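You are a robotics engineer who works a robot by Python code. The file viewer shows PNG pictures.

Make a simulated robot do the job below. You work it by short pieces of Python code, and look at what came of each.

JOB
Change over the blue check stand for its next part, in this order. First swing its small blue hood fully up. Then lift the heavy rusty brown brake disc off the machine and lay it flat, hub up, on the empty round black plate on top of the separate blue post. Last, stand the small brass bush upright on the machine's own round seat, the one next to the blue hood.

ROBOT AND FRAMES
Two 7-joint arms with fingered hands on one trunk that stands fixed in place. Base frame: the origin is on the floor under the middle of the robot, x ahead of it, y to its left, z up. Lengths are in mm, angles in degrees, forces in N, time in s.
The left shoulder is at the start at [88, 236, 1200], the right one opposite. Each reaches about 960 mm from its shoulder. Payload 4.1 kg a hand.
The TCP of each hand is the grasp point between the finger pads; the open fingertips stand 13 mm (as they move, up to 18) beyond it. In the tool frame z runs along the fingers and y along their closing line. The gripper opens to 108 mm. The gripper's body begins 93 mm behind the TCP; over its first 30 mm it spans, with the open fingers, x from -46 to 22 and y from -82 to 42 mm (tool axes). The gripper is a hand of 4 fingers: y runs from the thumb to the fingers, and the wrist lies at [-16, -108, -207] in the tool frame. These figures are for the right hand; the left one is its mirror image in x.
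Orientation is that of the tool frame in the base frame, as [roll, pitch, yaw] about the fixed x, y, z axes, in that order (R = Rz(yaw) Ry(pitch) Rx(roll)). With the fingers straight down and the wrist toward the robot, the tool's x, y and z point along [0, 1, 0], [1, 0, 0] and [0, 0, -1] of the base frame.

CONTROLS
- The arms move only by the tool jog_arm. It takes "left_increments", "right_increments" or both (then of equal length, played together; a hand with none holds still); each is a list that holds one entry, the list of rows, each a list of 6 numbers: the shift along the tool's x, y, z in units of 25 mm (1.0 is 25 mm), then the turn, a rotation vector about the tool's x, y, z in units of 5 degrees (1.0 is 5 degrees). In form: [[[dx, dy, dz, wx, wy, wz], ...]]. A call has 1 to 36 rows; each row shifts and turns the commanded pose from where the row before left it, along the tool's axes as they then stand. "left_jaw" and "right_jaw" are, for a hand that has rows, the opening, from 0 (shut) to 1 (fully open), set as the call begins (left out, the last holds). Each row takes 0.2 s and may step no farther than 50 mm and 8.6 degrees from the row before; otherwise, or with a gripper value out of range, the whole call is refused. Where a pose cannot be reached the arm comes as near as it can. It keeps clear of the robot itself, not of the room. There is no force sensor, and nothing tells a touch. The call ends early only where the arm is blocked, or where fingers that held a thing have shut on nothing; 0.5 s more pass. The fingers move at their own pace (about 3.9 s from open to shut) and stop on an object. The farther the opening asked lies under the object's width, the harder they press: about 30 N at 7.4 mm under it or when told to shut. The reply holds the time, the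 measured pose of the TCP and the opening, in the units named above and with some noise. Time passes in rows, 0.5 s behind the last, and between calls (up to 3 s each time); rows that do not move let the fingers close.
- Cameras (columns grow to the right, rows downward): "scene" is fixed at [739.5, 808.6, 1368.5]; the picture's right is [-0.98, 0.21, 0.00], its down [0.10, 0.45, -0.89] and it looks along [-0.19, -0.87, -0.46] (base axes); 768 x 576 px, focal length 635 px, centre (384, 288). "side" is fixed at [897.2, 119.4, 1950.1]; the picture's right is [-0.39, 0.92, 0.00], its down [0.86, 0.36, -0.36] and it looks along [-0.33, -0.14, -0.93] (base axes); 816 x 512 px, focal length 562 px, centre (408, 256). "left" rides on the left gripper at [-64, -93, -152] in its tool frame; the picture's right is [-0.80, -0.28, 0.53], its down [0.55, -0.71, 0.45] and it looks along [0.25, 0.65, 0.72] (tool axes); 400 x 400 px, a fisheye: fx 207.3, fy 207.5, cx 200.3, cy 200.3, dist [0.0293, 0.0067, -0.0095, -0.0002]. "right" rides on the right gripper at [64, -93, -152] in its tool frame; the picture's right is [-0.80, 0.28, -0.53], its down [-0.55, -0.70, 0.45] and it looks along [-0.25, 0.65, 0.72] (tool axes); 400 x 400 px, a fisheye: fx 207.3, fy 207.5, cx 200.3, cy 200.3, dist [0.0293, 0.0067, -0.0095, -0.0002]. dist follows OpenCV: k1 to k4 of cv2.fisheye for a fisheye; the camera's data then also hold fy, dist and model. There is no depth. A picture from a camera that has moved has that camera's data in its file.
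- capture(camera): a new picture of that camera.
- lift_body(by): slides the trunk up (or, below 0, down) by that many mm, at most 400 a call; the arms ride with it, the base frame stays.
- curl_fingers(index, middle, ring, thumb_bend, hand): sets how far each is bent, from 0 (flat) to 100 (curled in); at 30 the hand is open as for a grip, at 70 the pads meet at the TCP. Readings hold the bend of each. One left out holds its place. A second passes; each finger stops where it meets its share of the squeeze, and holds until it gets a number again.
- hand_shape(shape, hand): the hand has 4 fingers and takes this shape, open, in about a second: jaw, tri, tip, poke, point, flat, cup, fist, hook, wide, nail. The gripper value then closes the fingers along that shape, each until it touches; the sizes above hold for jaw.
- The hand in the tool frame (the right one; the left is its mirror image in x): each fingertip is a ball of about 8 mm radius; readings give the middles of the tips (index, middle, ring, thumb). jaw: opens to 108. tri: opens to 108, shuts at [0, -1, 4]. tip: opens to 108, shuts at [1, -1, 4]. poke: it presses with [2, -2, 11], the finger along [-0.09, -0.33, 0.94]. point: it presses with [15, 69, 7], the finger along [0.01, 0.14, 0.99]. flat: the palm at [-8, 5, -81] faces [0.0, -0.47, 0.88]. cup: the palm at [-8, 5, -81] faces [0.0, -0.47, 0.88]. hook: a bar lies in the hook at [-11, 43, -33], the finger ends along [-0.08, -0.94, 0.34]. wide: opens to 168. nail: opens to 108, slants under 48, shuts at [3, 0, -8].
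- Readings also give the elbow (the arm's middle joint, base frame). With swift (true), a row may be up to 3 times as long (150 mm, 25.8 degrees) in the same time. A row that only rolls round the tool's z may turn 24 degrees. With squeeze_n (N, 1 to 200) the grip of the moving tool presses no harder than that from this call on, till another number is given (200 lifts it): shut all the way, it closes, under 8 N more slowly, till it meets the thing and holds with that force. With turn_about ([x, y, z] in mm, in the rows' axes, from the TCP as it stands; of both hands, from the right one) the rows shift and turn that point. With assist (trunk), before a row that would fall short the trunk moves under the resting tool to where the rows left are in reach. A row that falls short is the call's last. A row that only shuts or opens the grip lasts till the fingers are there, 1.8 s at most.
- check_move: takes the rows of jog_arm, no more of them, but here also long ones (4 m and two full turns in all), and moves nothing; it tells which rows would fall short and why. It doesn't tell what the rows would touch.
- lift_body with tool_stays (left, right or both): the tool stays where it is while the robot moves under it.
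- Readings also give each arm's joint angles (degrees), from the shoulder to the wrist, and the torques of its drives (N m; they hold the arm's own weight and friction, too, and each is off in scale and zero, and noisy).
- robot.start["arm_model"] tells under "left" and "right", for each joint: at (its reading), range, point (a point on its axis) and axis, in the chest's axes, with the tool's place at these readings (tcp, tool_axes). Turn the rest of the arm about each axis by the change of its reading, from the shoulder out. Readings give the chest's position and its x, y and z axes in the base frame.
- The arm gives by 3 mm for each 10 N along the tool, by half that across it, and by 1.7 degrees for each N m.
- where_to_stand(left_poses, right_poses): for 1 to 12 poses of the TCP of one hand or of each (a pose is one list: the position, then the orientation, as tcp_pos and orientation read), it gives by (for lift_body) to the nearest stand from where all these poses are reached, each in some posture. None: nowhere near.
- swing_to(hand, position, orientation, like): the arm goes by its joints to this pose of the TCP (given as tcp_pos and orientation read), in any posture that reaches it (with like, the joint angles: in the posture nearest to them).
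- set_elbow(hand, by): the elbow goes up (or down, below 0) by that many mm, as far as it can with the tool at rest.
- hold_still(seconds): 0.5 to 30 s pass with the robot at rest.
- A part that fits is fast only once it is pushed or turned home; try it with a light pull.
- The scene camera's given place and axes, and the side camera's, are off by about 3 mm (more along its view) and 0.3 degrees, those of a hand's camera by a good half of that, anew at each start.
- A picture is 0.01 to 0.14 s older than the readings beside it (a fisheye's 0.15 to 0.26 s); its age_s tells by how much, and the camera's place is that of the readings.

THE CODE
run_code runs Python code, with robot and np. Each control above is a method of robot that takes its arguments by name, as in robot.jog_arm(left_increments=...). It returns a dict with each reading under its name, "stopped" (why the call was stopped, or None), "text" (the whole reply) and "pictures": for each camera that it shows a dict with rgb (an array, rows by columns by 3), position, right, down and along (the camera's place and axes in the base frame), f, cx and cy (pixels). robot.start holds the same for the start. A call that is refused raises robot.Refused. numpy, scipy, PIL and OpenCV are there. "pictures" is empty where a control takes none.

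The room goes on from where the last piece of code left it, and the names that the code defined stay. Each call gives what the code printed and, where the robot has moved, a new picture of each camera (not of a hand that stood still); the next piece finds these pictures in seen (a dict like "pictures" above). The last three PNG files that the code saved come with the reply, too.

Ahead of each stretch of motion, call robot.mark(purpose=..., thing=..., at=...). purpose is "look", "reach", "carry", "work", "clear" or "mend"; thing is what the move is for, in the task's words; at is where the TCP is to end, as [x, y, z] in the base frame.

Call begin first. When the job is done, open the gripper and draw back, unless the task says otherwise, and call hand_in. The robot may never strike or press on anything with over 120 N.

Request:
begin()

```text
The code runs in /workdir/runs/start0.
time_s: 0.0
left_tcp_pos: [580.3, 374.5, 1218.7]
left_orientation: [-179.9, 0.0, 90.0]
left_gripper_width: 107.6
left_shape: jaw
left_bend: [30.0, 30.0, 30.0, 30.0]
left_fingertips: [[-9.2, 61.2, 3.9], [10.2, 60.9, 3.8], [29.5, 61.9, 0.6], [7.6, -61.1, 2.1]]
left_joint angles: [56.2, 77.6, -15.4, 121.1, 78.6, -99.5, 49.5]
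left_joint torques: [9.43, 8.63, 7.29, -2.07, -1.39, 0.33, 0.14]
left_elbow: [267.8, 573.5, 1217.6]
right_tcp_pos: [566.2, -184.4, 1219.8]
right_orientation: [-180.0, 0.0, 90.1]
right_gripper_width: 108.2
right_shape: jaw
right_bend: [30.0, 30.0, 30.0, 30.0]
right_fingertips: [[8.8, 60.8, 3.8], [-10.4, 61.6, 4.6], [-27.9, 62.0, 0.4], [-6.8, -60.2, 2.0]]
right_joint angles: [100.8, 72.6, -64.3, 107.3, -94.8, 86.6, -121.6]
right_joint torques: [17.74, 2.57, 9.67, -2.81, 0.49, -0.66, 0.17]
right_elbow: [327.3, -499.6, 1358.5]
trunk travel left (down, up): [-698.0, 242.0]
chest position: [4.1, 0.4, 1191.6]
chest axes: [[1.0, 0.0004, -0.0037], [-0.0004, 1.0, -0.0005], [0.0037, 0.0005, 1.0]]
at 0 s; pictures: scene, right, left, side
```

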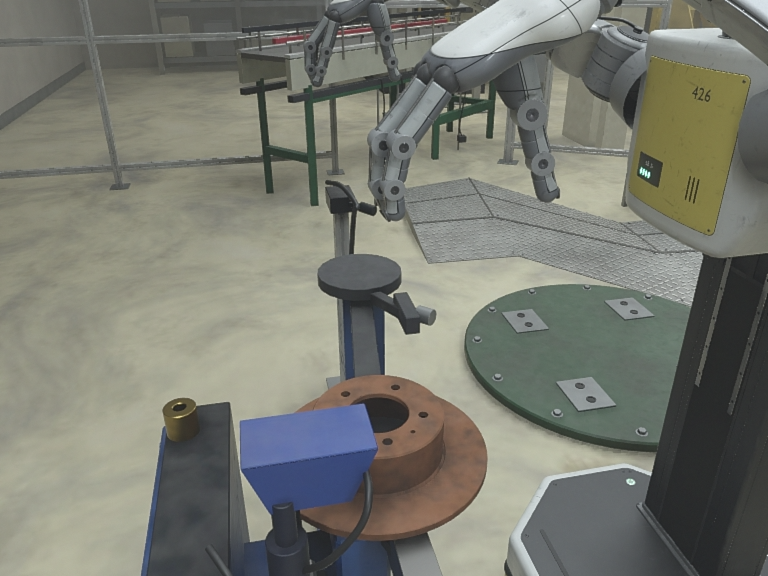

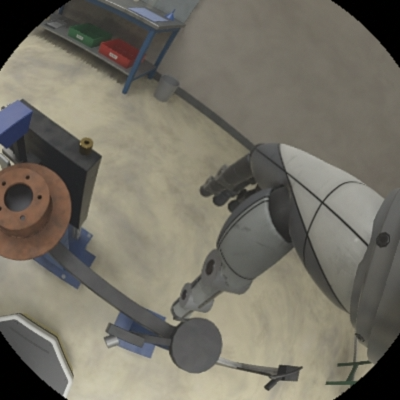

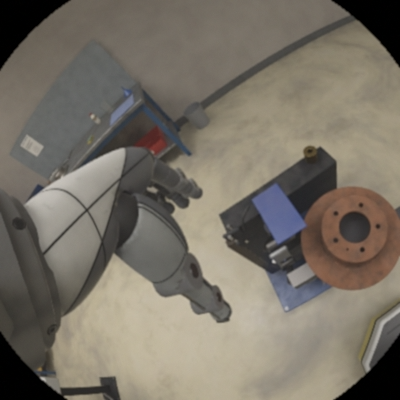

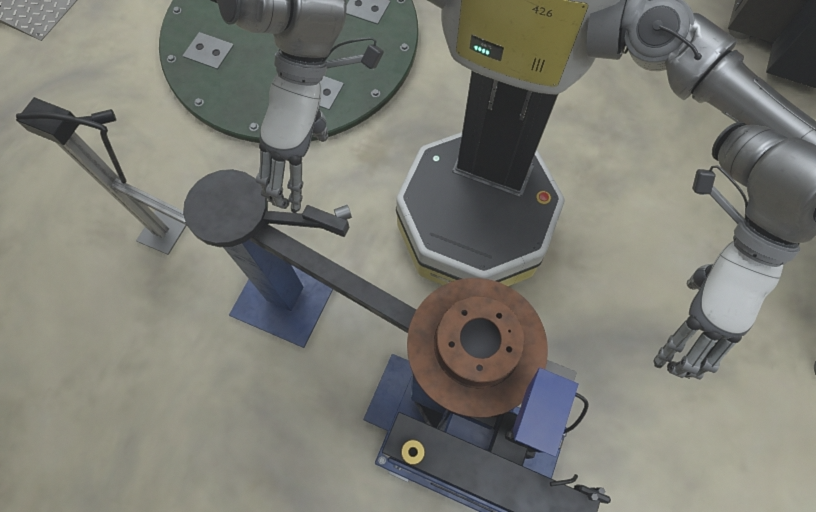

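```python
import numpy as np, cv2, json
from PIL import Image
S=robot.start
print(S.keys())
for k,v in S.items():
    if k not in('pictures',): print(k, v)
for c,p in S['pictures'].items():
    print(c,{k:v for k,v in p.items() if k!='rgb'},p['rgb'].shape)
def crop(p,box,s,name):
    im=Image.fromarray(p['rgb'] if isinstance(p,dict) else p).crop(box)
    im=im.resize((im.width*s,im.height*s),Image.BICUBIC); im.save(name)
P=S['pictures']
crop(P['scene'],(130,340,510,576),3,'a.png')
crop(P['side'],(350,260,630,512),4,'b.png')
crop(P['left'],(200,120,400,320),5,'c.png')
```

```text
dict_keys(['stopped', 'text', 'time_s', 'left_tcp_pos', 'left_orientation', 'left_gripper_width', 'left_shape', 'left_bend', 'left_fingertips', 'left_joint angles', 'left_joint torques', 'left_elbow', 'right_tcp_pos', 'right_orientation', 'right_gripper_width', 'right_shape', 'right_bend', 'right_fingertips', 'right_joint angles', 'right_joint torques', 'right_elbow', 'trunk travel left (down, up)', 'chest position', 'chest axes', 'pictures', 'arm_model'])
stopped None
text time_s: 0.0
left_tcp_pos: [580.3, 374.5, 1218.7]
left_orientation: [-179.9, 0.0, 90.0]
left_gripper_width: 107.6
left_shape: jaw
left_bend: [30.0, 30.0, 30.0, 30.0]
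left_fingertips: [[-9.2, 61.2, 3.9], [10.2, 60.9, 3.8], [29.5, 61.9, 0.6], [7.6, -61.1, 2.1]]
left_joint angles: [56.2, 77.6, -15.4, 121.1, 78.6, -99.5, 49.5]
left_joint torques: [9.43, 8.63, 7.29, -2.07, -1.39, 0.33, 0.14]
left_elbow: [267.8, 573.5, 1217.6]
right_tcp_pos: [566.2, -184.4, 1219.8]
right_orientation: [-180.0, 0.0, 90.1]
right_gripper_width: 108.2
right_shape: jaw
right_bend: [30.0, 30.0, 30.0, 30.0]
right_fingertips: [[8.8, 60.8, 3.8], [-10.4, 61.6, 4.6], [-27.9, 62.0, 0.4], [-6.8, -60.2, 2.0]]
right_joint angles: [100.8, 72.6, -64.3, 107.3, -94.8, 86.6, -121.6]
right_joint torques: [17.74, 2.57, 9.67, -2.81, 0.49, -0.66, 0.17]
right_elbow: [327.3, -499.6, 1358.5]
trunk travel left (down, up): [-698.0, 242.0]
chest position: [4.1, 0.4, 1191.6]
chest axes: [[1.0, 0.0004, -0.0037], [-0.0004, 1.0, -0.0005], [0.0037, 0.0005, 1.0]]
time_s 0.0
left_tcp_pos [580.3, 374.5, 1218.7]
left_orientation [-179.9, 0.0, 90.0]
left_gripper_width 107.6
left_shape jaw
left_bend [30.0, 30.0, 30.0, 30.0]
left_fingertips [[-9.2, 61.2, 3.9], [10.2, 60.9, 3.8], [29.5, 61.9, 0.6], [7.6, -61.1, 2.1]]
left_joint angles [56.2, 77.6, -15.4, 121.1, 78.6, -99.5, 49.5]
left_joint torques [9.43, 8.63, 7.29, -2.07, -1.39, 0.33, 0.14]
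left_elbow [267.8, 573.5, 1217.6]
right_tcp_pos [566.2, -184.4, 1219.8]
right_orientation [-180.0, 0.0, 90.1]
right_gripper_width 108.2
right_shape jaw
right_bend [30.0, 30.0, 30.0, 30.0]
right_fingertips [[8.8, 60.8, 3.8], [-10.4, 61.6, 4.6], [-27.9, 62.0, 0.4], [-6.8, -60.2, 2.0]]
right_joint angles [100.8, 72.6, -64.3, 107.3, -94.8, 86.6, -121.6]
right_joint torques [17.74, 2.57, 9.67, -2.81, 0.49, -0.66, 0.17]
right_elbow [327.3, -499.6, 1358.5]
trunk travel left (down, up) [-698.0, 242.0]
chest position [4.1, 0.4, 1191.6]
chest axes [[1.0, 0.0004, -0.0037], [-0.0004, 1.0, -0.0005], [0.0037, 0.0005, 1.0]]
arm_model {'left': {'at': [56.15, 77.59, -15.44, 121.15, 78.59, -99.52, 49.5], 'range': [[-66.0, 170.0], [-23.0, 147.0], [-147.0, 147.0], [2.0, 144.0], [-164.0, 164.0], [-115.0, 115.0], [-172.0, 172.0]], 'point': [[65.5, 165.0, 0.6], [83.6, 235.7, 9.9], [130.7, 340.5, 9.5], [263.6, 574.7, 27.6], [329.8, 514.8, 92.3], [461.2, 389.0, 239.0], [494.5, 389.0, 195.3]], 'axis': [[0.0011, -0.9552, -0.296], [0.554, -0.2459, 0.7954], [-0.4103, -0.912, 0.0039], [0.5507, -0.2511, -0.796], [-0.4099, 0.7494, -0.52], [-0.6038, -0.6502, -0.4611], [-0.6064, -0.0007, 0.7951]], 'slides': [False, False, False, False, False, False, False], 'tcp': [570.6, 372.9, 32.7], 'tool_axes': [[-0.0013, 1.0, -0.0001], [1.0, 0.0013, 0.0058], [0.0058, -0.0001, -1.0]]}, 'right': {'at': [100.8, 72.59, -64.28, 107.33, -94.78, 86.62, -121.55], 'range': [[-66.0, 170.0], [-23.0, 147.0], [-147.0, 147.0], [2.0, 144.0], [-164.0, 164.0], [-115.0, 115.0], [-172.0, 172.0]], 'point': [[65.5, -166.3, 0.5], [86.8, -232.3, 25.2], [150.7, -319.0, 65.0], [320.2, -500.7, 170.2], [390.6, -427.4, 212.9], [447.6, -202.4, 240.0], [481.0, -202.3, 196.2]], 'axis': [[-0.0011, -0.9555, 0.295], [0.1909, -0.2898, -0.9379], [0.5564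, -0.7551, 0.3466], [-0.5229, 0.0059, 0.8524], [0.4506, 0.8508, 0.2705], [-0.6775, 0.5232, -0.517], [0.607, 0.0006, -0.7947]], 'slides': [False, False, False, False, False, False, False], 'tcp': [557.2, -186.0, 33.7], 'tool_axes': [[-0.0004, 1.0, 0.0004], [1.0, 0.0004, 0.0065], [0.0065, 0.0004, -1.0]]}}
scene {'position': array([ 739.5,  808.6, 1368.5]), 'right': array([-0.978 ,  0.2088,  0.    ]), 'down': array([ 0.0953,  0.4465, -0.8897]), 'along': array([-0.1857, -0.8701, -0.4565]), 'f': 635.1, 'cx': 384.0, 'cy': 288.0, 'age_s': 0.102} (576, 768, 3)
right {'position': array([ 474.6, -119.9, 1371. ]), 'right': array([ 0.2835, -0.7966,  0.534 ]), 'down': array([-0.706 , -0.5502, -0.4459]), 'along': array([ 0.649 , -0.2506, -0.7183]), 'f': 207.3, 'cx': 200.3, 'cy': 200.3, 'fy': 207.5, 'dist': array([ 0.0293,  0.0067, -0.0095, -0.0002]), 'model': 'fisheye', 'age_s': 0.232} (400, 400, 3)
left {'position': array([ 485.2,  308.2, 1371. ]), 'right': array([-0.2809, -0.7994, -0.5311]), 'down': array([-0.7072,  0.5465, -0.4486]), 'along': array([ 0.6488,  0.2496, -0.7188]), 'f': 207.3, 'cx': 200.3, 'cy': 200.3, 'fy': 207.5, 'dist': array([ 0.0293,  0.0067, -0.0095, -0.0002]), 'model': 'fisheye', 'age_s': 0.239} (400, 400, 3)
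side {'position': array([ 897.2,  119.4, 1950.1]), 'right': array([-0.3917,  0.9201,  0.    ]), 'down': array([ 0.8575,  0.365 , -0.3626]), 'along': array([-0.3336, -0.142 , -0.932 ]), 'f': 562.5, 'cx': 408.0, 'cy': 256.0, 'age_s': 0.075} (512, 816, 3)
at 0 s; pictures: a.png, b.png, c.png
```

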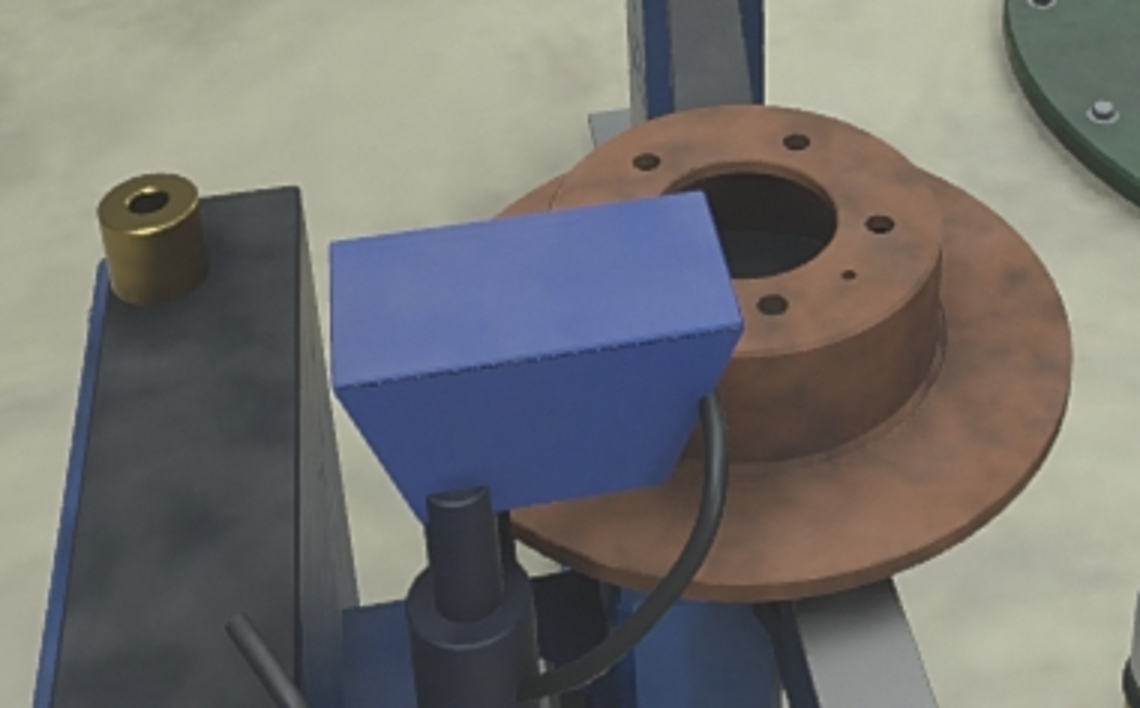

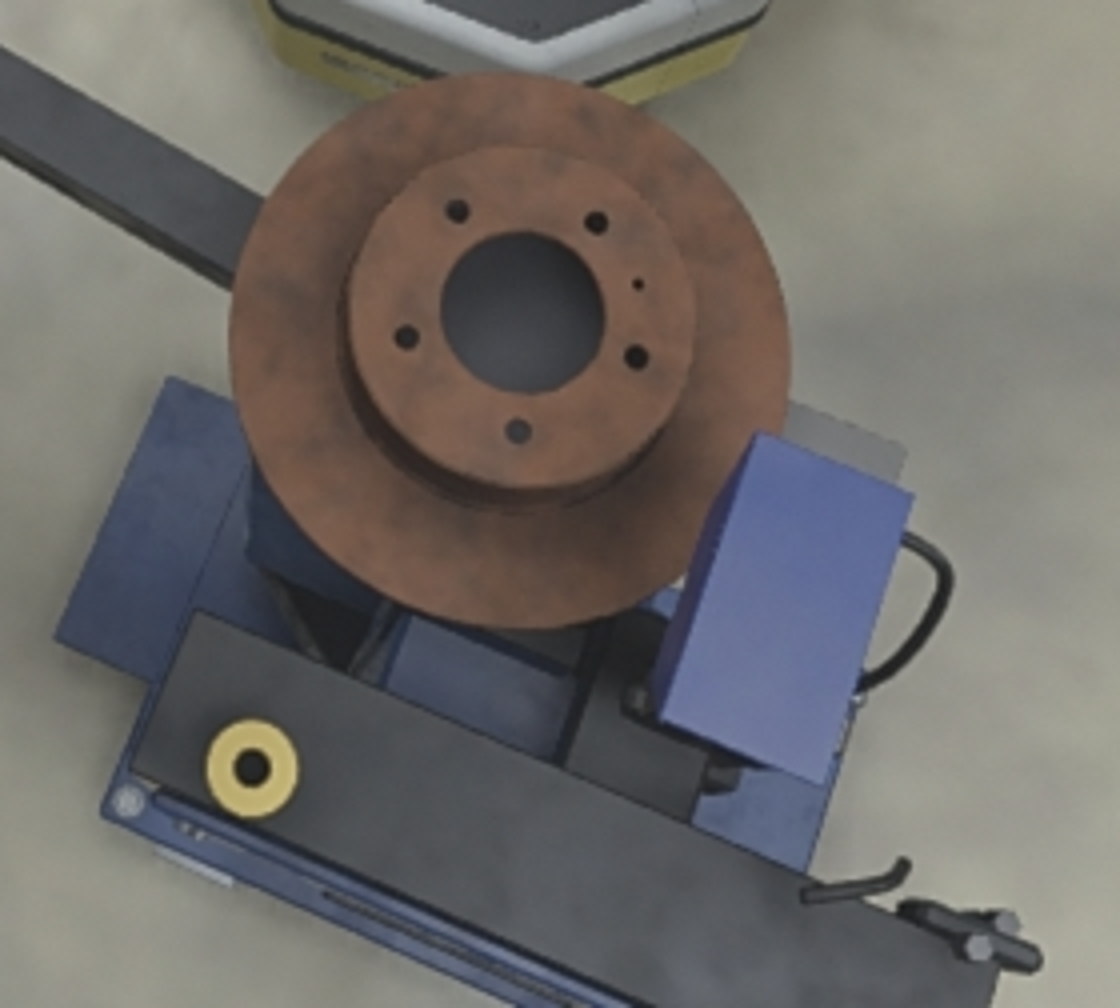

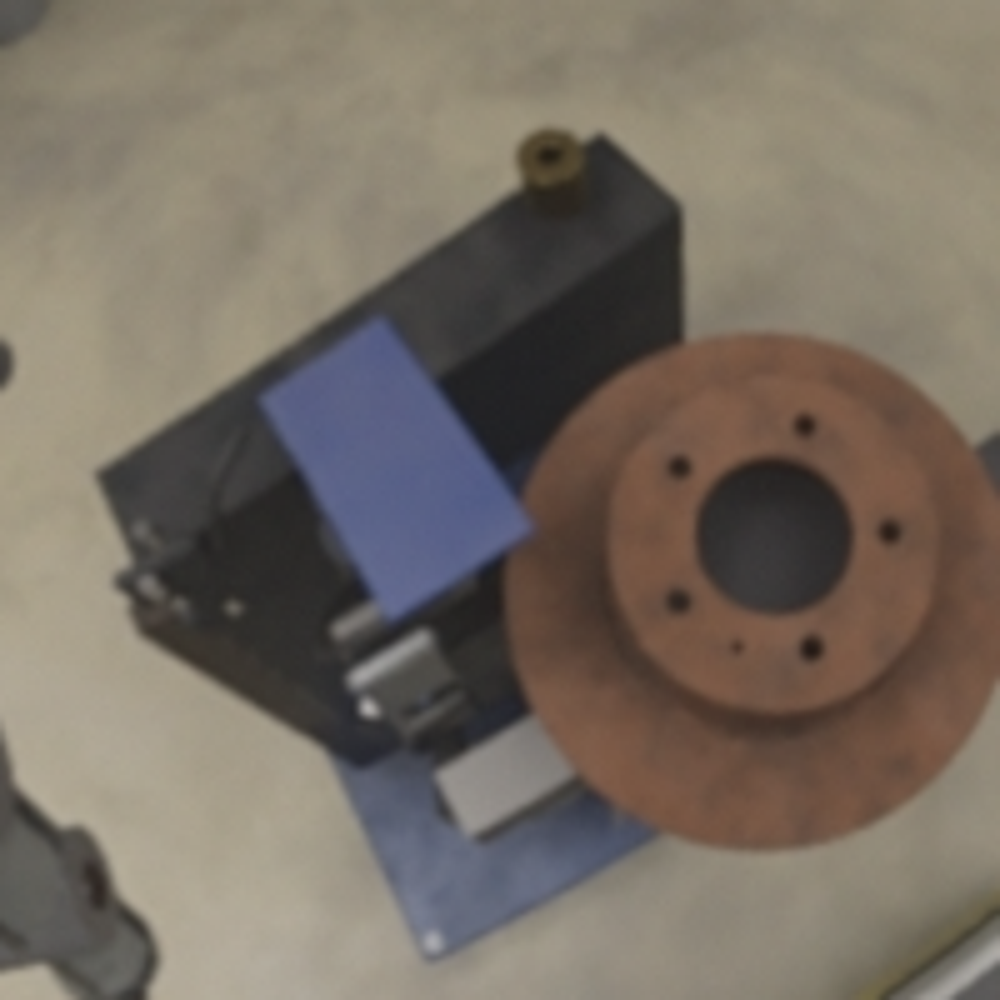

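```python
from scipy.spatial.transform import Rotation as Rot
from scipy.optimize import least_squares
def avgcap(cam,n=8):
    ims=[];ps=[]
    for i in range(n):
        r=robot.capture(camera=cam); p=r['pictures'][cam]; ims.append(p['rgb'].astype(float)); ps.append(p)
    q=dict(ps[-1]); q['rgb']=np.clip(np.mean(ims,0)+.5,0,255).astype(np.uint8); q['fl']=np.mean(ims,0)
    for k in('position','right','down','along'): q[k]=np.mean([np.array(p[k]) for p in ps],0)
    q['r']=r
    return q
def camR(p):
    R=np.array([p['right'],p['down'],p['along']],float); u,s,vt=np.linalg.svd(R); return u@vt
def proj(p,X):
    X=np.atleast_2d(np.array(X,float)); c=(X-np.array(p['position']))@camR(p).T
    if p.get('model')=='fisheye':
        r=np.hypot(c[:,0],c[:,1]); th=np.arctan2(r,c[:,2]); k=p['dist']
        td=th*(1+k[0]*th**2+k[1]*th**4+k[2]*th**6+k[3]*th**8)
        return np.c_[p['cx']+p['f']*td*c[:,0]/np.maximum(r,1e-9),p['cy']+p['fy']*td*c[:,1]/np.maximum(r,1e-9)]
    return np.c_[p['cx']+p['f']*c[:,0]/c[:,2],p['cy']+p['f']*c[:,1]/c[:,2]]
def ray(p,uv):
    x=(uv[0]-p['cx'])/p['f']; y=(uv[1]-p['cy'])/p.get('fy',p['f'])
    if p.get('model')=='fisheye':
        td=np.hypot(x,y); th=td; k=p['dist']
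        for i in range(20): th=td/(1+k[0]*th**2+k[1]*th**4+k[2]*th**6+k[3]*th**8)
        d=np.array([np.sin(th)*x/td,np.sin(th)*y/td,np.cos(th)])
    else: d=np.array([x,y,1.]); d/=np.linalg.norm(d)
    return np.array(p['position'],float),camR(p).T@d
def onz(p,uv,z):
    o,d=ray(p,uv); return o+d*(z-o[2])/d[2]
def tri(obs):
    A=np.zeros((3,3));b=np.zeros(3)
    for p,uv in obs:
        o,d=ray(p,uv); M=np.eye(3)-np.outer(d,d); A+=M;b+=M@o
    X=np.linalg.solve(A,b)
    return X,[np.round(proj(p,X)[0]-uv,1).tolist() for p,uv in obs]
from PIL import ImageDraw
def zoom(p,box,s,name,pts=None,gamma=1.0,grid=10,lines=None):
    a=p['fl'] if 'fl' in p else p['rgb'].astype(float)
    a=(255*(np.clip(a,0,255)/255)**gamma).astype(np.uint8)
    im=Image.fromarray(a).crop(box); im=im.resize((im.width*s,im.height*s),Image.BICUBIC)
    d=ImageDraw.Draw(im)
    if grid:
        for x in range((box[0]//grid+1)*grid,box[2],grid):
            d.line([((x-box[0])*s,0),((x-box[0])*s,8)],fill='yellow'); d.text(((x-box[0])*s+2,8),str(x),fill='yellow')
        for y in range((box[1]//grid+1)*grid,box[3],grid):
            d.line([(0,(y-box[1])*s),(8,(y-box[1])*s)],fill='yellow'); d.text((10,(y-box[1])*s-4),str(y),fill='yellow')
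    if pts is not None:
        for u,v in proj(p,pts):
            x=(u-box[0])*s;y=(v-box[1])*s; d.ellipse([x-1.5,y-1.5,x+1.5,y+1.5],fill='lime')
    if lines is not None:
        for L in lines:
            uv=proj(p,L); d.line([((u-box[0])*s,(v-box[1])*s) for u,v in uv],fill='lime')
    im.save(name)
np.set_printoptions(precision=1,suppress=True)
A0={c:avgcap(c,10) for c in('scene','side','left','right')}
print(A0['left']['r']['time_s'])
zoom(A0['scene'],(200,390,420,576),5,'a.png',gamma=0.6)
zoom(A0['side'],(470,345,630,512),6,'b.png',gamma=0.6)
zoom(A0['left'],(210,160,340,300),7,'c.png',gamma=0.6)
```

```text
Traceback (most recent call last):
  File "code2", line 57, in <module>
    print(A0['left']['r']['time_s'])
          ~~~~~~~~~~~~~~~^^^^^^^^^^
KeyError: 'time_s'
at 0 s; pictures: none, as the robot has not moved
```

```python
print(A0['left']['r'].keys())
zoom(A0['scene'],(200,390,420,576),5,'a.png',gamma=0.6)
zoom(A0['side'],(470,345,630,512),6,'b.png',gamma=0.6)
zoom(A0['left'],(210,160,340,300),7,'c.png',gamma=0.6)
```

```text
dict_keys(['stopped', 'text', 'taken', 'pictures'])
at 0 s; pictures: a.png, b.png, c.png
```

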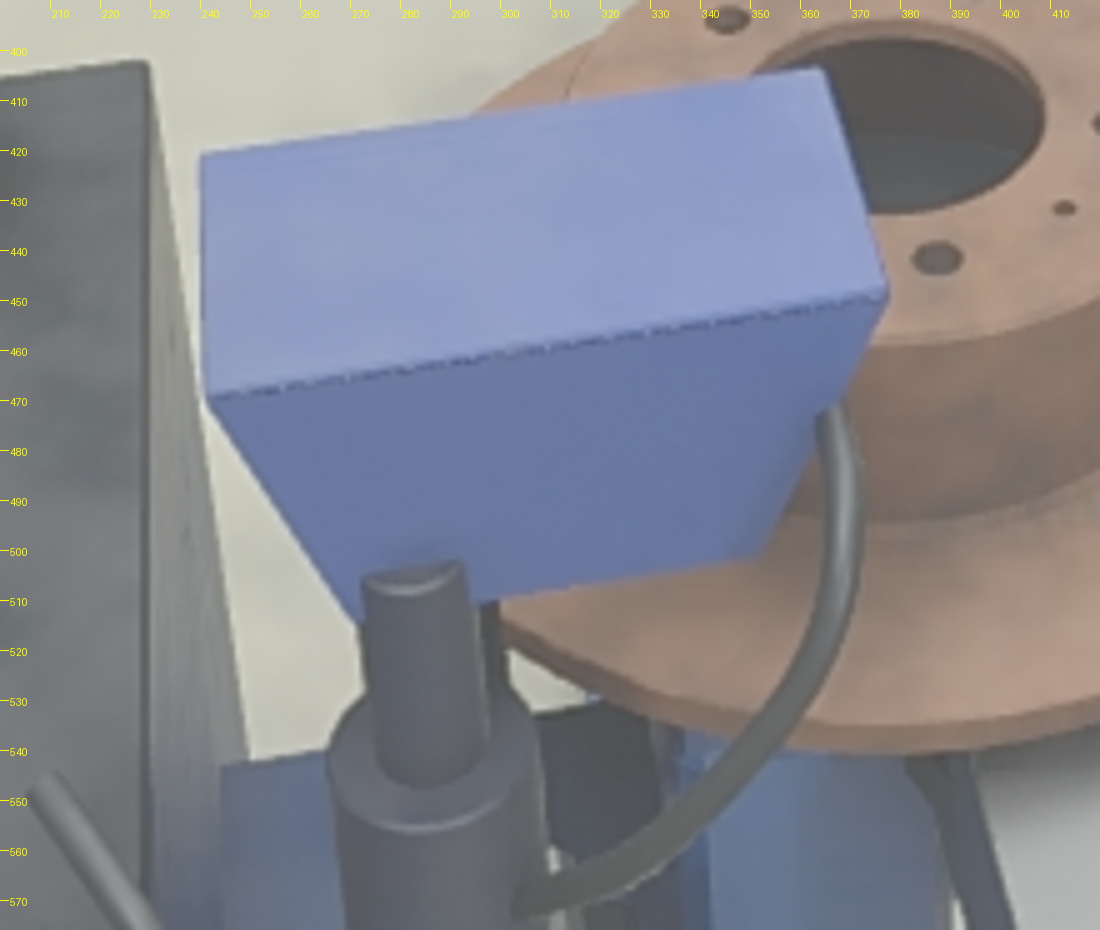

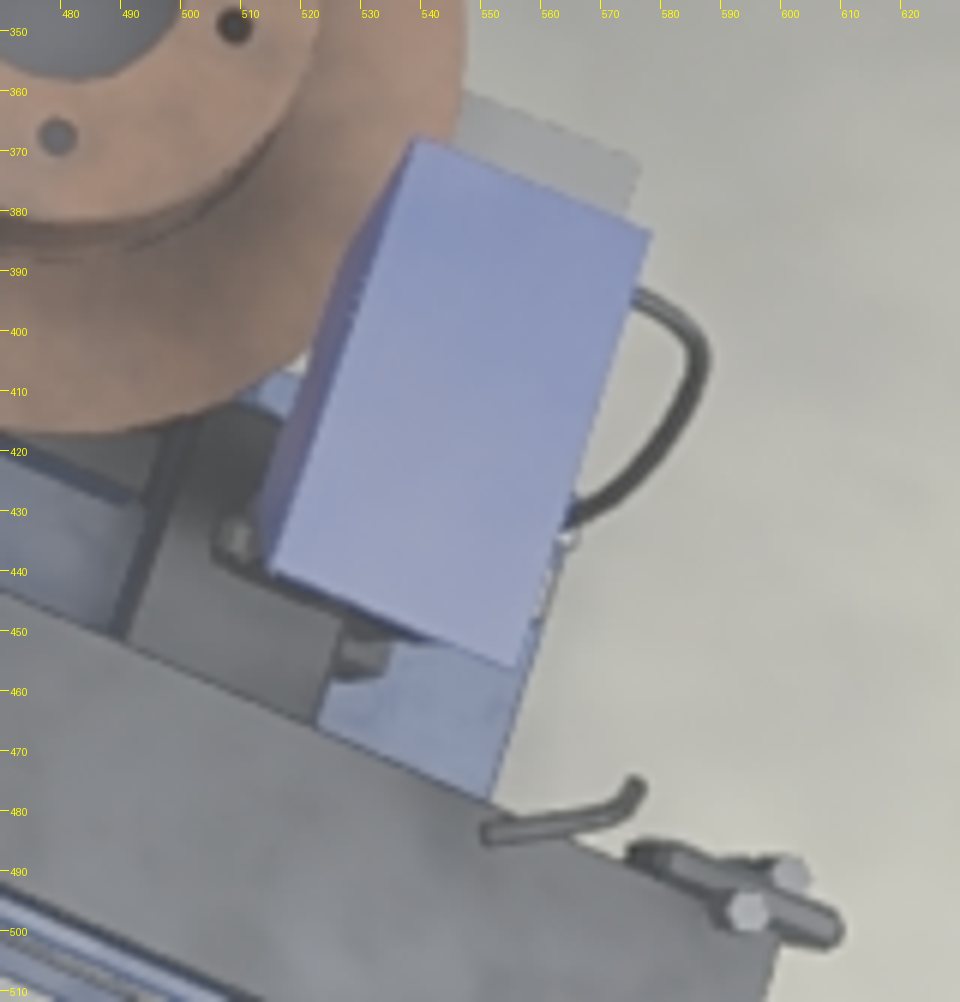

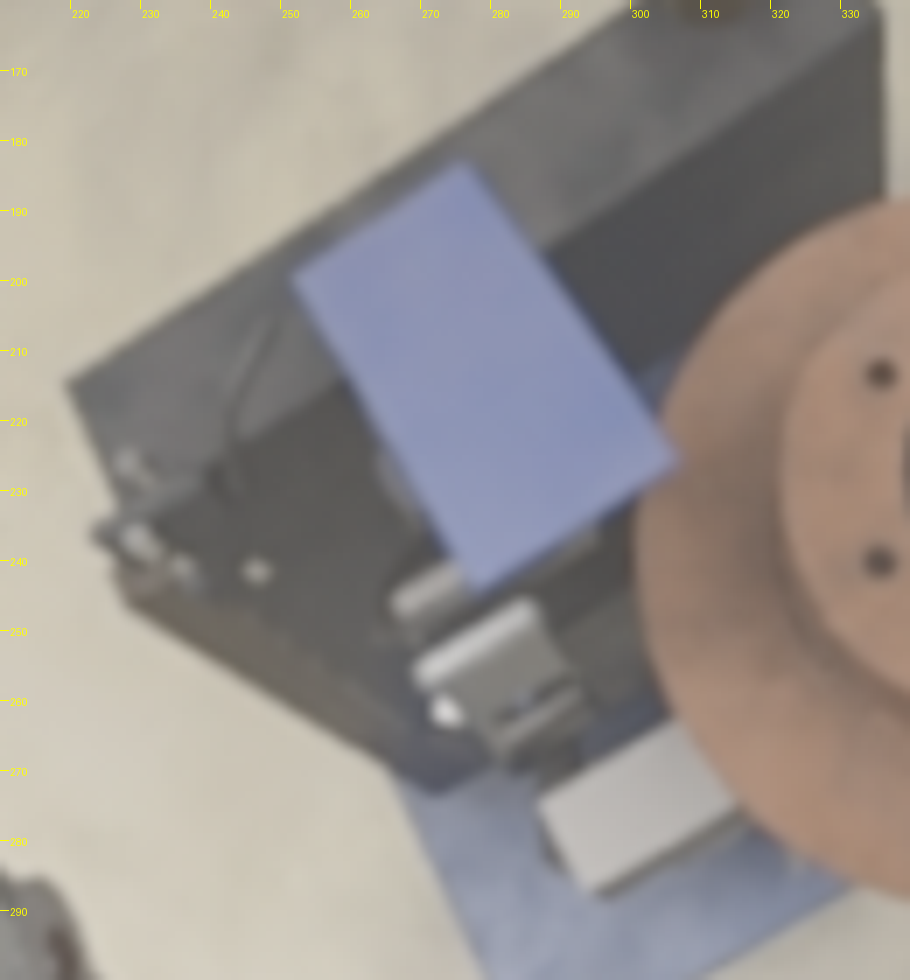

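```python
sc,sd,lf,rt=[A0[c] for c in('scene','side','left','right')]
H={}
for n,a,b,c in [('XyL',(240,421),(514.5,439.5),(276,182.5)),('xy',(364,403),(539,367.5),(307,225.5)),('xY',(377.5,447.5),(578.5,383.5),(278,244.5)),('XY',(241,469),(555.5,456),(251.5,199.5))]:
    H[n]=tri([(sc,a),(sd,b),(lf,c)]); print(n,H[n])
zoom(rt,(0,85,120,290),5,'a.png',gamma=0.6)
zoom(rt,(90,290,310,400),5,'b.png',gamma=0.6)
zoom(sc,(290,170,460,400),4,'c.png',gamma=0.6)
```

```text
XyL (array([776.1, 261.7, 944.5]), [[0.2, -2.2], [-1.7, 0.2], [-1.0, 1.4]])
xy (array([643. , 261. , 944.6]), [[1.6, -1.0], [-1.9, -0.1], [-1.6, 0.6]])
xY (array([642.6, 334. , 944.3]), [[2.1, -0.5], [-2.0, -0.0], [-1.4, 0.3]])
XY (array([775.1, 334.5, 944.5]), [[1.3, -2.1], [-1.6, 0.9], [-0.8, 1.1]])
at 0 s; pictures: a.png, b.png, c.png
```

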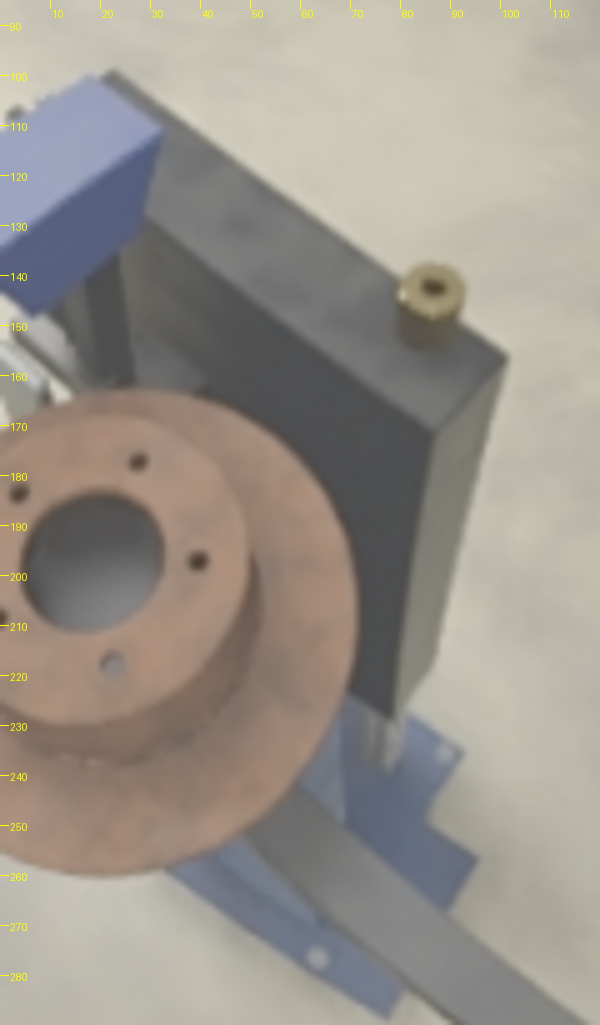

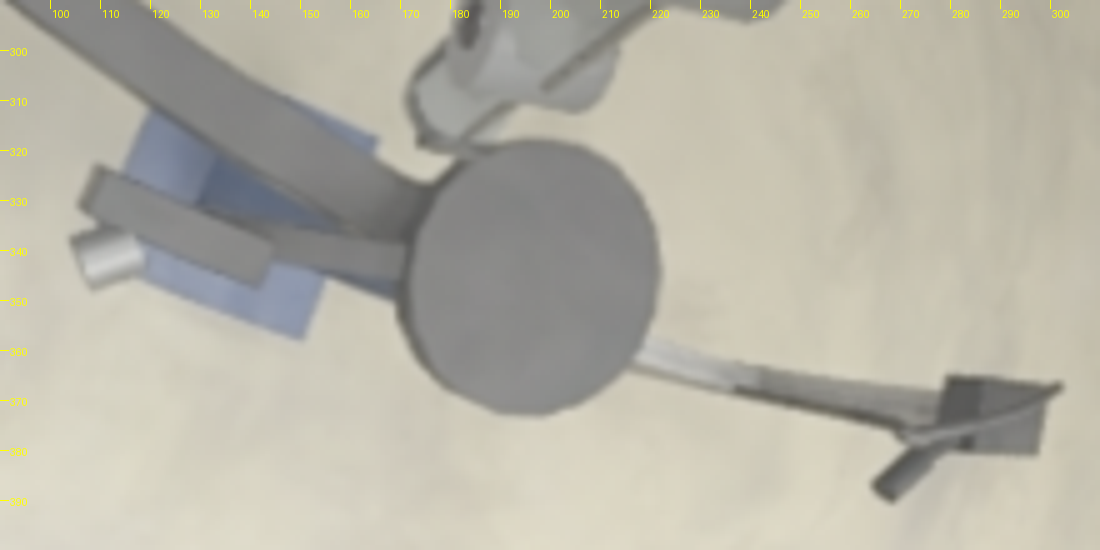

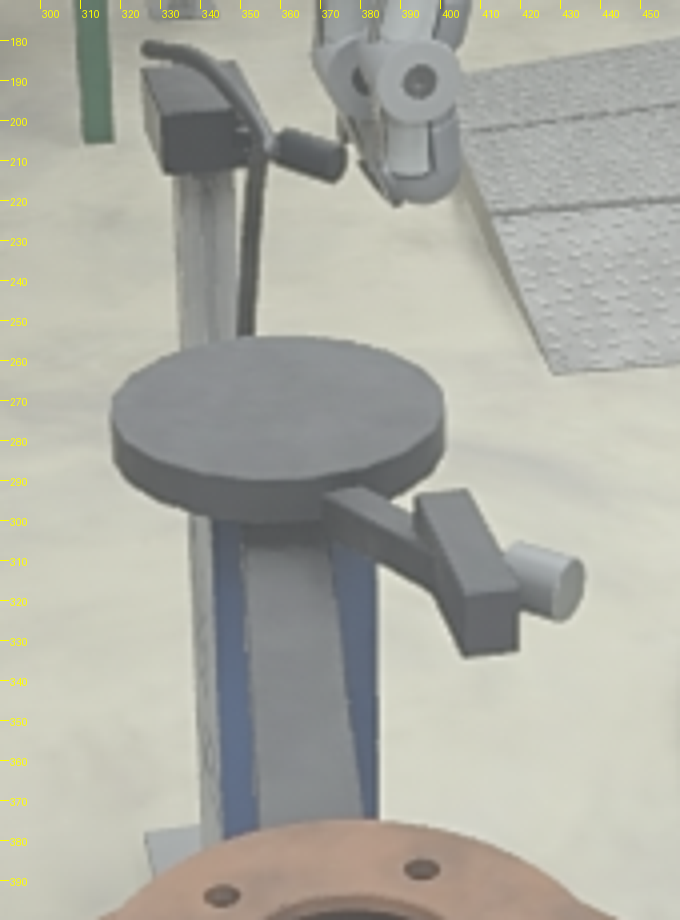

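```python
zoom(sc,(280,360,500,550),5,'a.png',gamma=0.7)
zoom(sd,(370,270,560,480),5,'b.png',gamma=0.7)
zoom(lf,(280,135,400,300),6,'c.png',gamma=0.7)
```

```text
at 0 s; pictures: a.png, b.png, c.png
```

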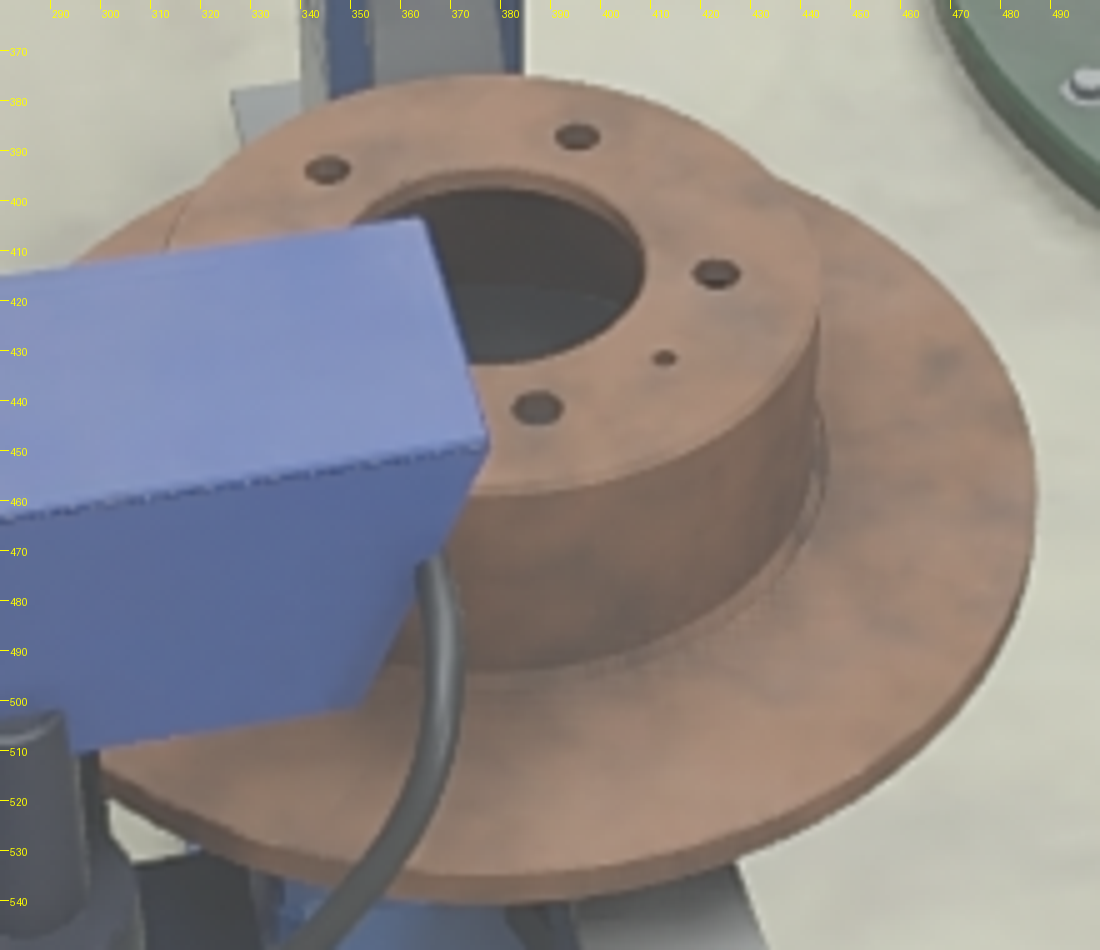

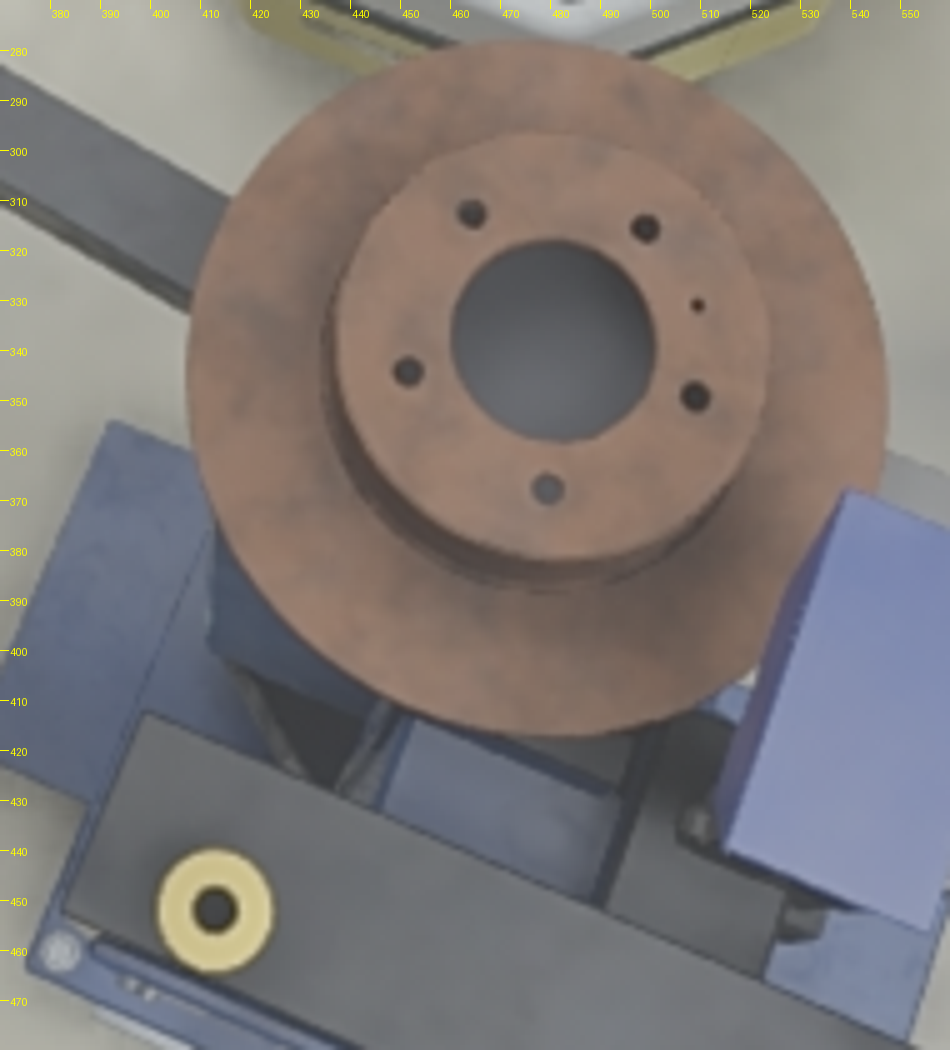

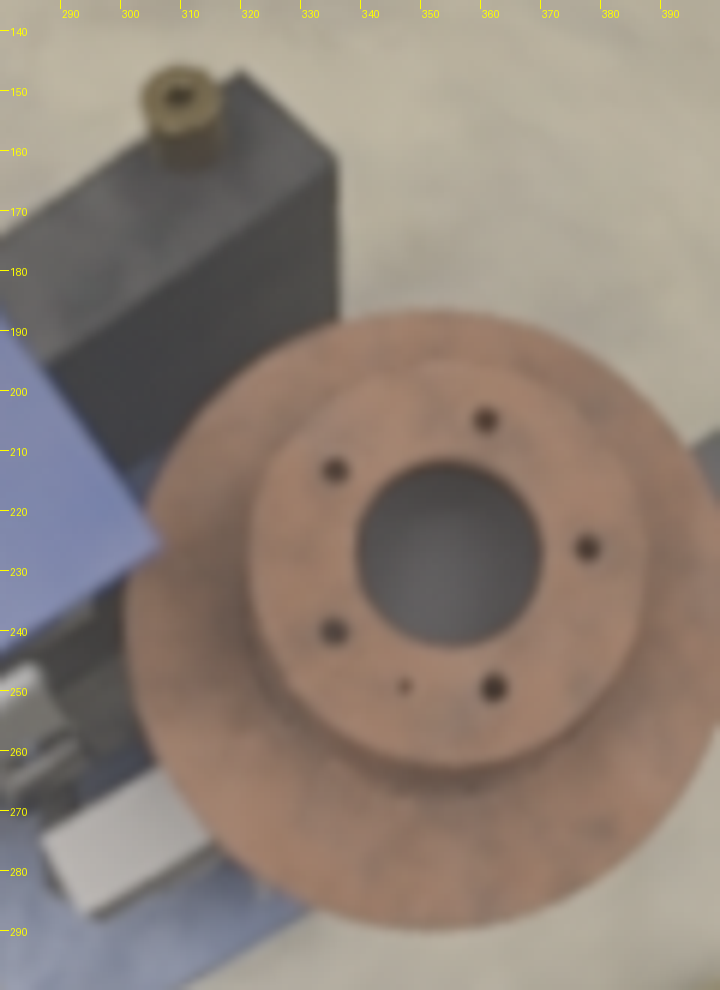

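```python
zoom(sc,(130,380,260,576),5,'a.png',gamma=0.7)
zoom(sd,(170,155,370,355),5,'b.png',gamma=0.7)
zoom(sd,(0,80,220,270),4,'c.png',gamma=0.7)
```

```text
at 0 s; pictures: a.png, b.png, c.png
```

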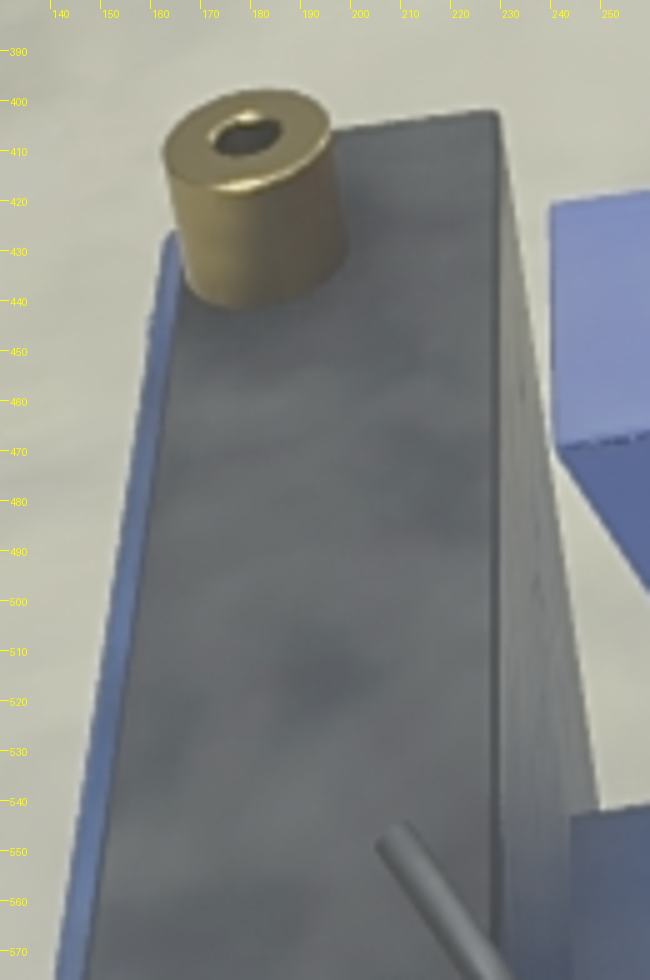

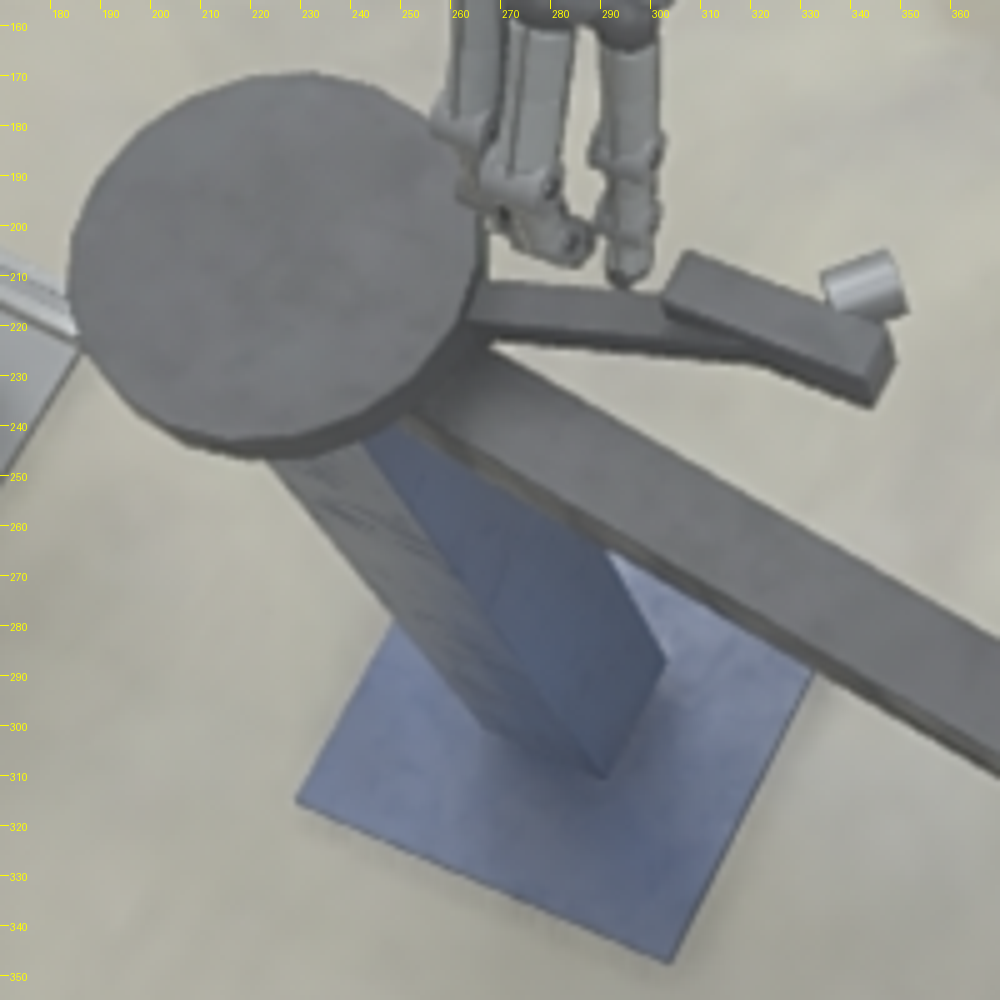

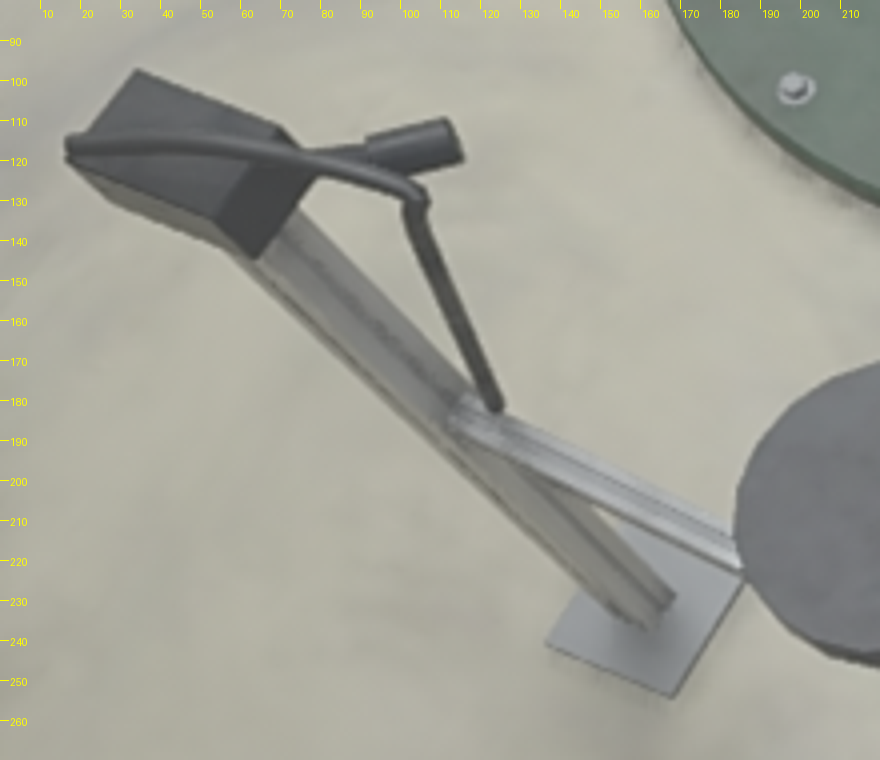

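```python
obs={
'h1':dict(scene=(345.5,393.8),side=(451.6,344.2),left=(361,204.9),right=(39.7,197.1)),
'h2':dict(scene=(395.5,387.2),side=(464.3,312.7),left=(378,226.3),right=(22.7,217.7)),
'h3':dict(scene=(423.3,414.5),side=(499.2,315.6),left=(362.3,249.6)),
'hs':dict(scene=(413,431.5),side=(509.5,330.8),left=(347.4,249.3)),
'h4':dict(scene=(387.6,441.5),side=(509,349.2),left=(335.7,240.2),right=(3.9,183.6)),
'h5':dict(side=(479.5,367.7),left=(335.8,213.3),right=(27.6,177.2)),
'bush':dict(scene=(179.4,406.8),side=(413,451.9),left=(310,151.2),right=(86.5,142.8)),
'bk1':dict(scene=(229.8,402),side=(398.5,412.2),left=(336.3,161.5),right=(86.5,171)),
'bk2':dict(side=(382.3,452.3),left=(320.2,146.2),right=(101.8,156.3)),
'hXy':dict(scene=(240,421),side=(514.5,439.5),left=(276,182.5),right=(32.6,110.5)),
'hxy':dict(scene=(364,403),side=(539,367.5),left=(307,225.5)),
'hxY':dict(scene=(377.5,447.5),side=(578.5,383.5),left=(278,244.5)),
'hXY':dict(scene=(241,469),side=(555.5,456),left=(251.5,199.5),right=(19,99.8)),
'a1':dict(scene=(407,292),side=(307.5,205),right=(142,347.7)),
'a2':dict(scene=(393.5,293),side=(302.5,214.5),right=(145,339)),
'fb':dict(side=(229,315.2),right=(165.5,317.5)),
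'fp':dict(side=(136,240.8),scene=(326,378)),
'cb':dict(side=(54,134.5),scene=(330.3,197.8)),
}
def adj(p,x):
    q=dict(p); R=camR(p)@Rot.from_rotvec(np.radians(x[3:6])).as_matrix().T
    q['position']=np.array(p['position'])+x[:3]; q['right'],q['down'],q['along']=R; return q
cams=['scene','side','left','right']; names=list(obs)
X0=np.array([tri([(A0[c],uv) for c,uv in obs[n].items()])[0] for n in names])
def res(x):
    C={c:adj(A0[c],x[6*i:6*i+6]) for i,c in enumerate(cams)}; X=x[24:].reshape(-1,3); r=[]
    for n,Xi in zip(names,X):
        for c,uv in obs[n].items(): r+=list((proj(C[c],Xi)[0]-uv)/0.4)
    for i,c in enumerate(cams):
        s=1 if i<2 else .6
        r+=list(x[6*i:6*i+3]/(3*s))+list(x[6*i+3:6*i+6]/(.3*s))
    return np.array(r)
so=least_squares(res,np.r_[np.zeros(24),X0.ravel()],loss='soft_l1')
np.set_printoptions(precision=2,suppress=True)
print(so.x[:24].reshape(4,6))
DX={c:so.x[6*i:6*i+6] for i,c in enumerate(cams)}
C={c:adj(A0[c],DX[c]) for c in cams}
PT=dict(zip(names,so.x[24:].reshape(-1,3)))
for n in names: print(n,PT[n],[(c,np.round(proj(C[c],PT[n])[0]-uv,1).tolist()) for c,uv in obs[n].items()])
print(np.mean([PT['h%d'%i] for i in range(1,6)],0))
```

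```text
[[-2.48 -1.13  5.29 -0.27 -0.1  -0.13]
 [ 1.31 -0.9   0.85 -0.14  0.16 -0.02]
 [ 2.21  0.56 -0.85  0.08 -0.03  0.07]
 [-1.47  0.15 -0.48 -0.11  0.03  0.04]]
h1 [639.83 100.75 850.05] [('scene', [0.0, -0.1]), ('side', [-0.1, 0.1]), ('left', [-0.1, 0.1]), ('right', [0.0, 0.1])]
h2 [569.5  100.65 850.  ] [('scene', [-0.0, 0.0]), ('side', [-0.1, -0.1]), ('left', [-0.1, -0.0]), ('right', [-0.2, 0.0])]
h3 [547.78 167.83 850.52] [('scene', [0.0, 0.0]), ('side', [-0.0, -0.0]), ('left', [-0.0, -0.0])]
hs [569.38 197.46 850.24] [('scene', [-0.0, -0.0]), ('side', [0.0, 0.1]), ('left', [0.1, 0.1])]
h4 [604.71 208.7  849.94] [('scene', [-0.1, 0.0]), ('side', [-0.0, 0.0]), ('left', [0.1, 0.1]), ('right', [-0.2, 0.0])]
h5 [661.77 167.92 850.44] [('side', [0.0, 0.1]), ('left', [0.1, 0.0]), ('right', [0.0, -0.0])]
bush [856.   108.82 869.23] [('scene', [0.2, 0.2]), ('side', [-0.0, -0.1]), ('left', [-0.1, -0.3]), ('right', [0.3, -0.3])]
bk1 [797.85  55.78 828.56] [('scene', [-0.3, -0.0]), ('side', [0.7, -0.2]), ('left', [-0.0, -0.0]), ('right', [0.3, 0.6])]
bk2 [877.75  55.38 827.98] [('side', [-0.1, -0.1]), ('left', [-0.1, 0.2]), ('right', [0.1, -0.1])]
hXy [773.67 260.43 951.48] [('scene', [-0.2, -0.1]), ('side', [0.3, -0.0]), ('left', [0.2, 0.5]), ('right', [0.1, 0.3])]
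hxy [641.97 259.88 952.53] [('scene', [0.0, 0.1]), ('side', [-0.0, -0.1]), ('left', [-0.1, -0.2])]
hxY [641.8  332.09 952.12] [('scene', [0.2, 0.0]), ('side', [-0.2, 0.0]), ('left', [-0.3, -0.4])]
hXY [773.47 332.2  950.79] [('scene', [0.1, -0.1]), ('side', [-0.1, 1.0]), ('left', [0.2, 0.1]), ('right', [-1.1, -0.0])]
a1 [ 443.81 -333.03  766.73] [('scene', [-0.2, 0.1]), ('side', [-0.1, -0.3]), ('right', [-0.3, -0.0])]
a2 [ 471.92 -331.72  768.36] [('scene', [0.3, -0.0]), ('side', [-0.2, 0.0]), ('right', [-0.0, -0.3])]
fb [ 656.23 -675.79   20.12] [('side', [0.1, 0.1]), ('right', [0.3, 0.1])]
fp [  539.31 -1145.81     9.02] [('side', [0.0, -0.0]), ('scene', [-0.0, 0.0])]
cb [  510.9  -1012.29   751.24] [('side', [-0.0, 0.0]), ('scene', [0.1, -0.0])]
[604.72 149.17 850.19]
at 0 s; pictures: none, as the robot has not moved
```

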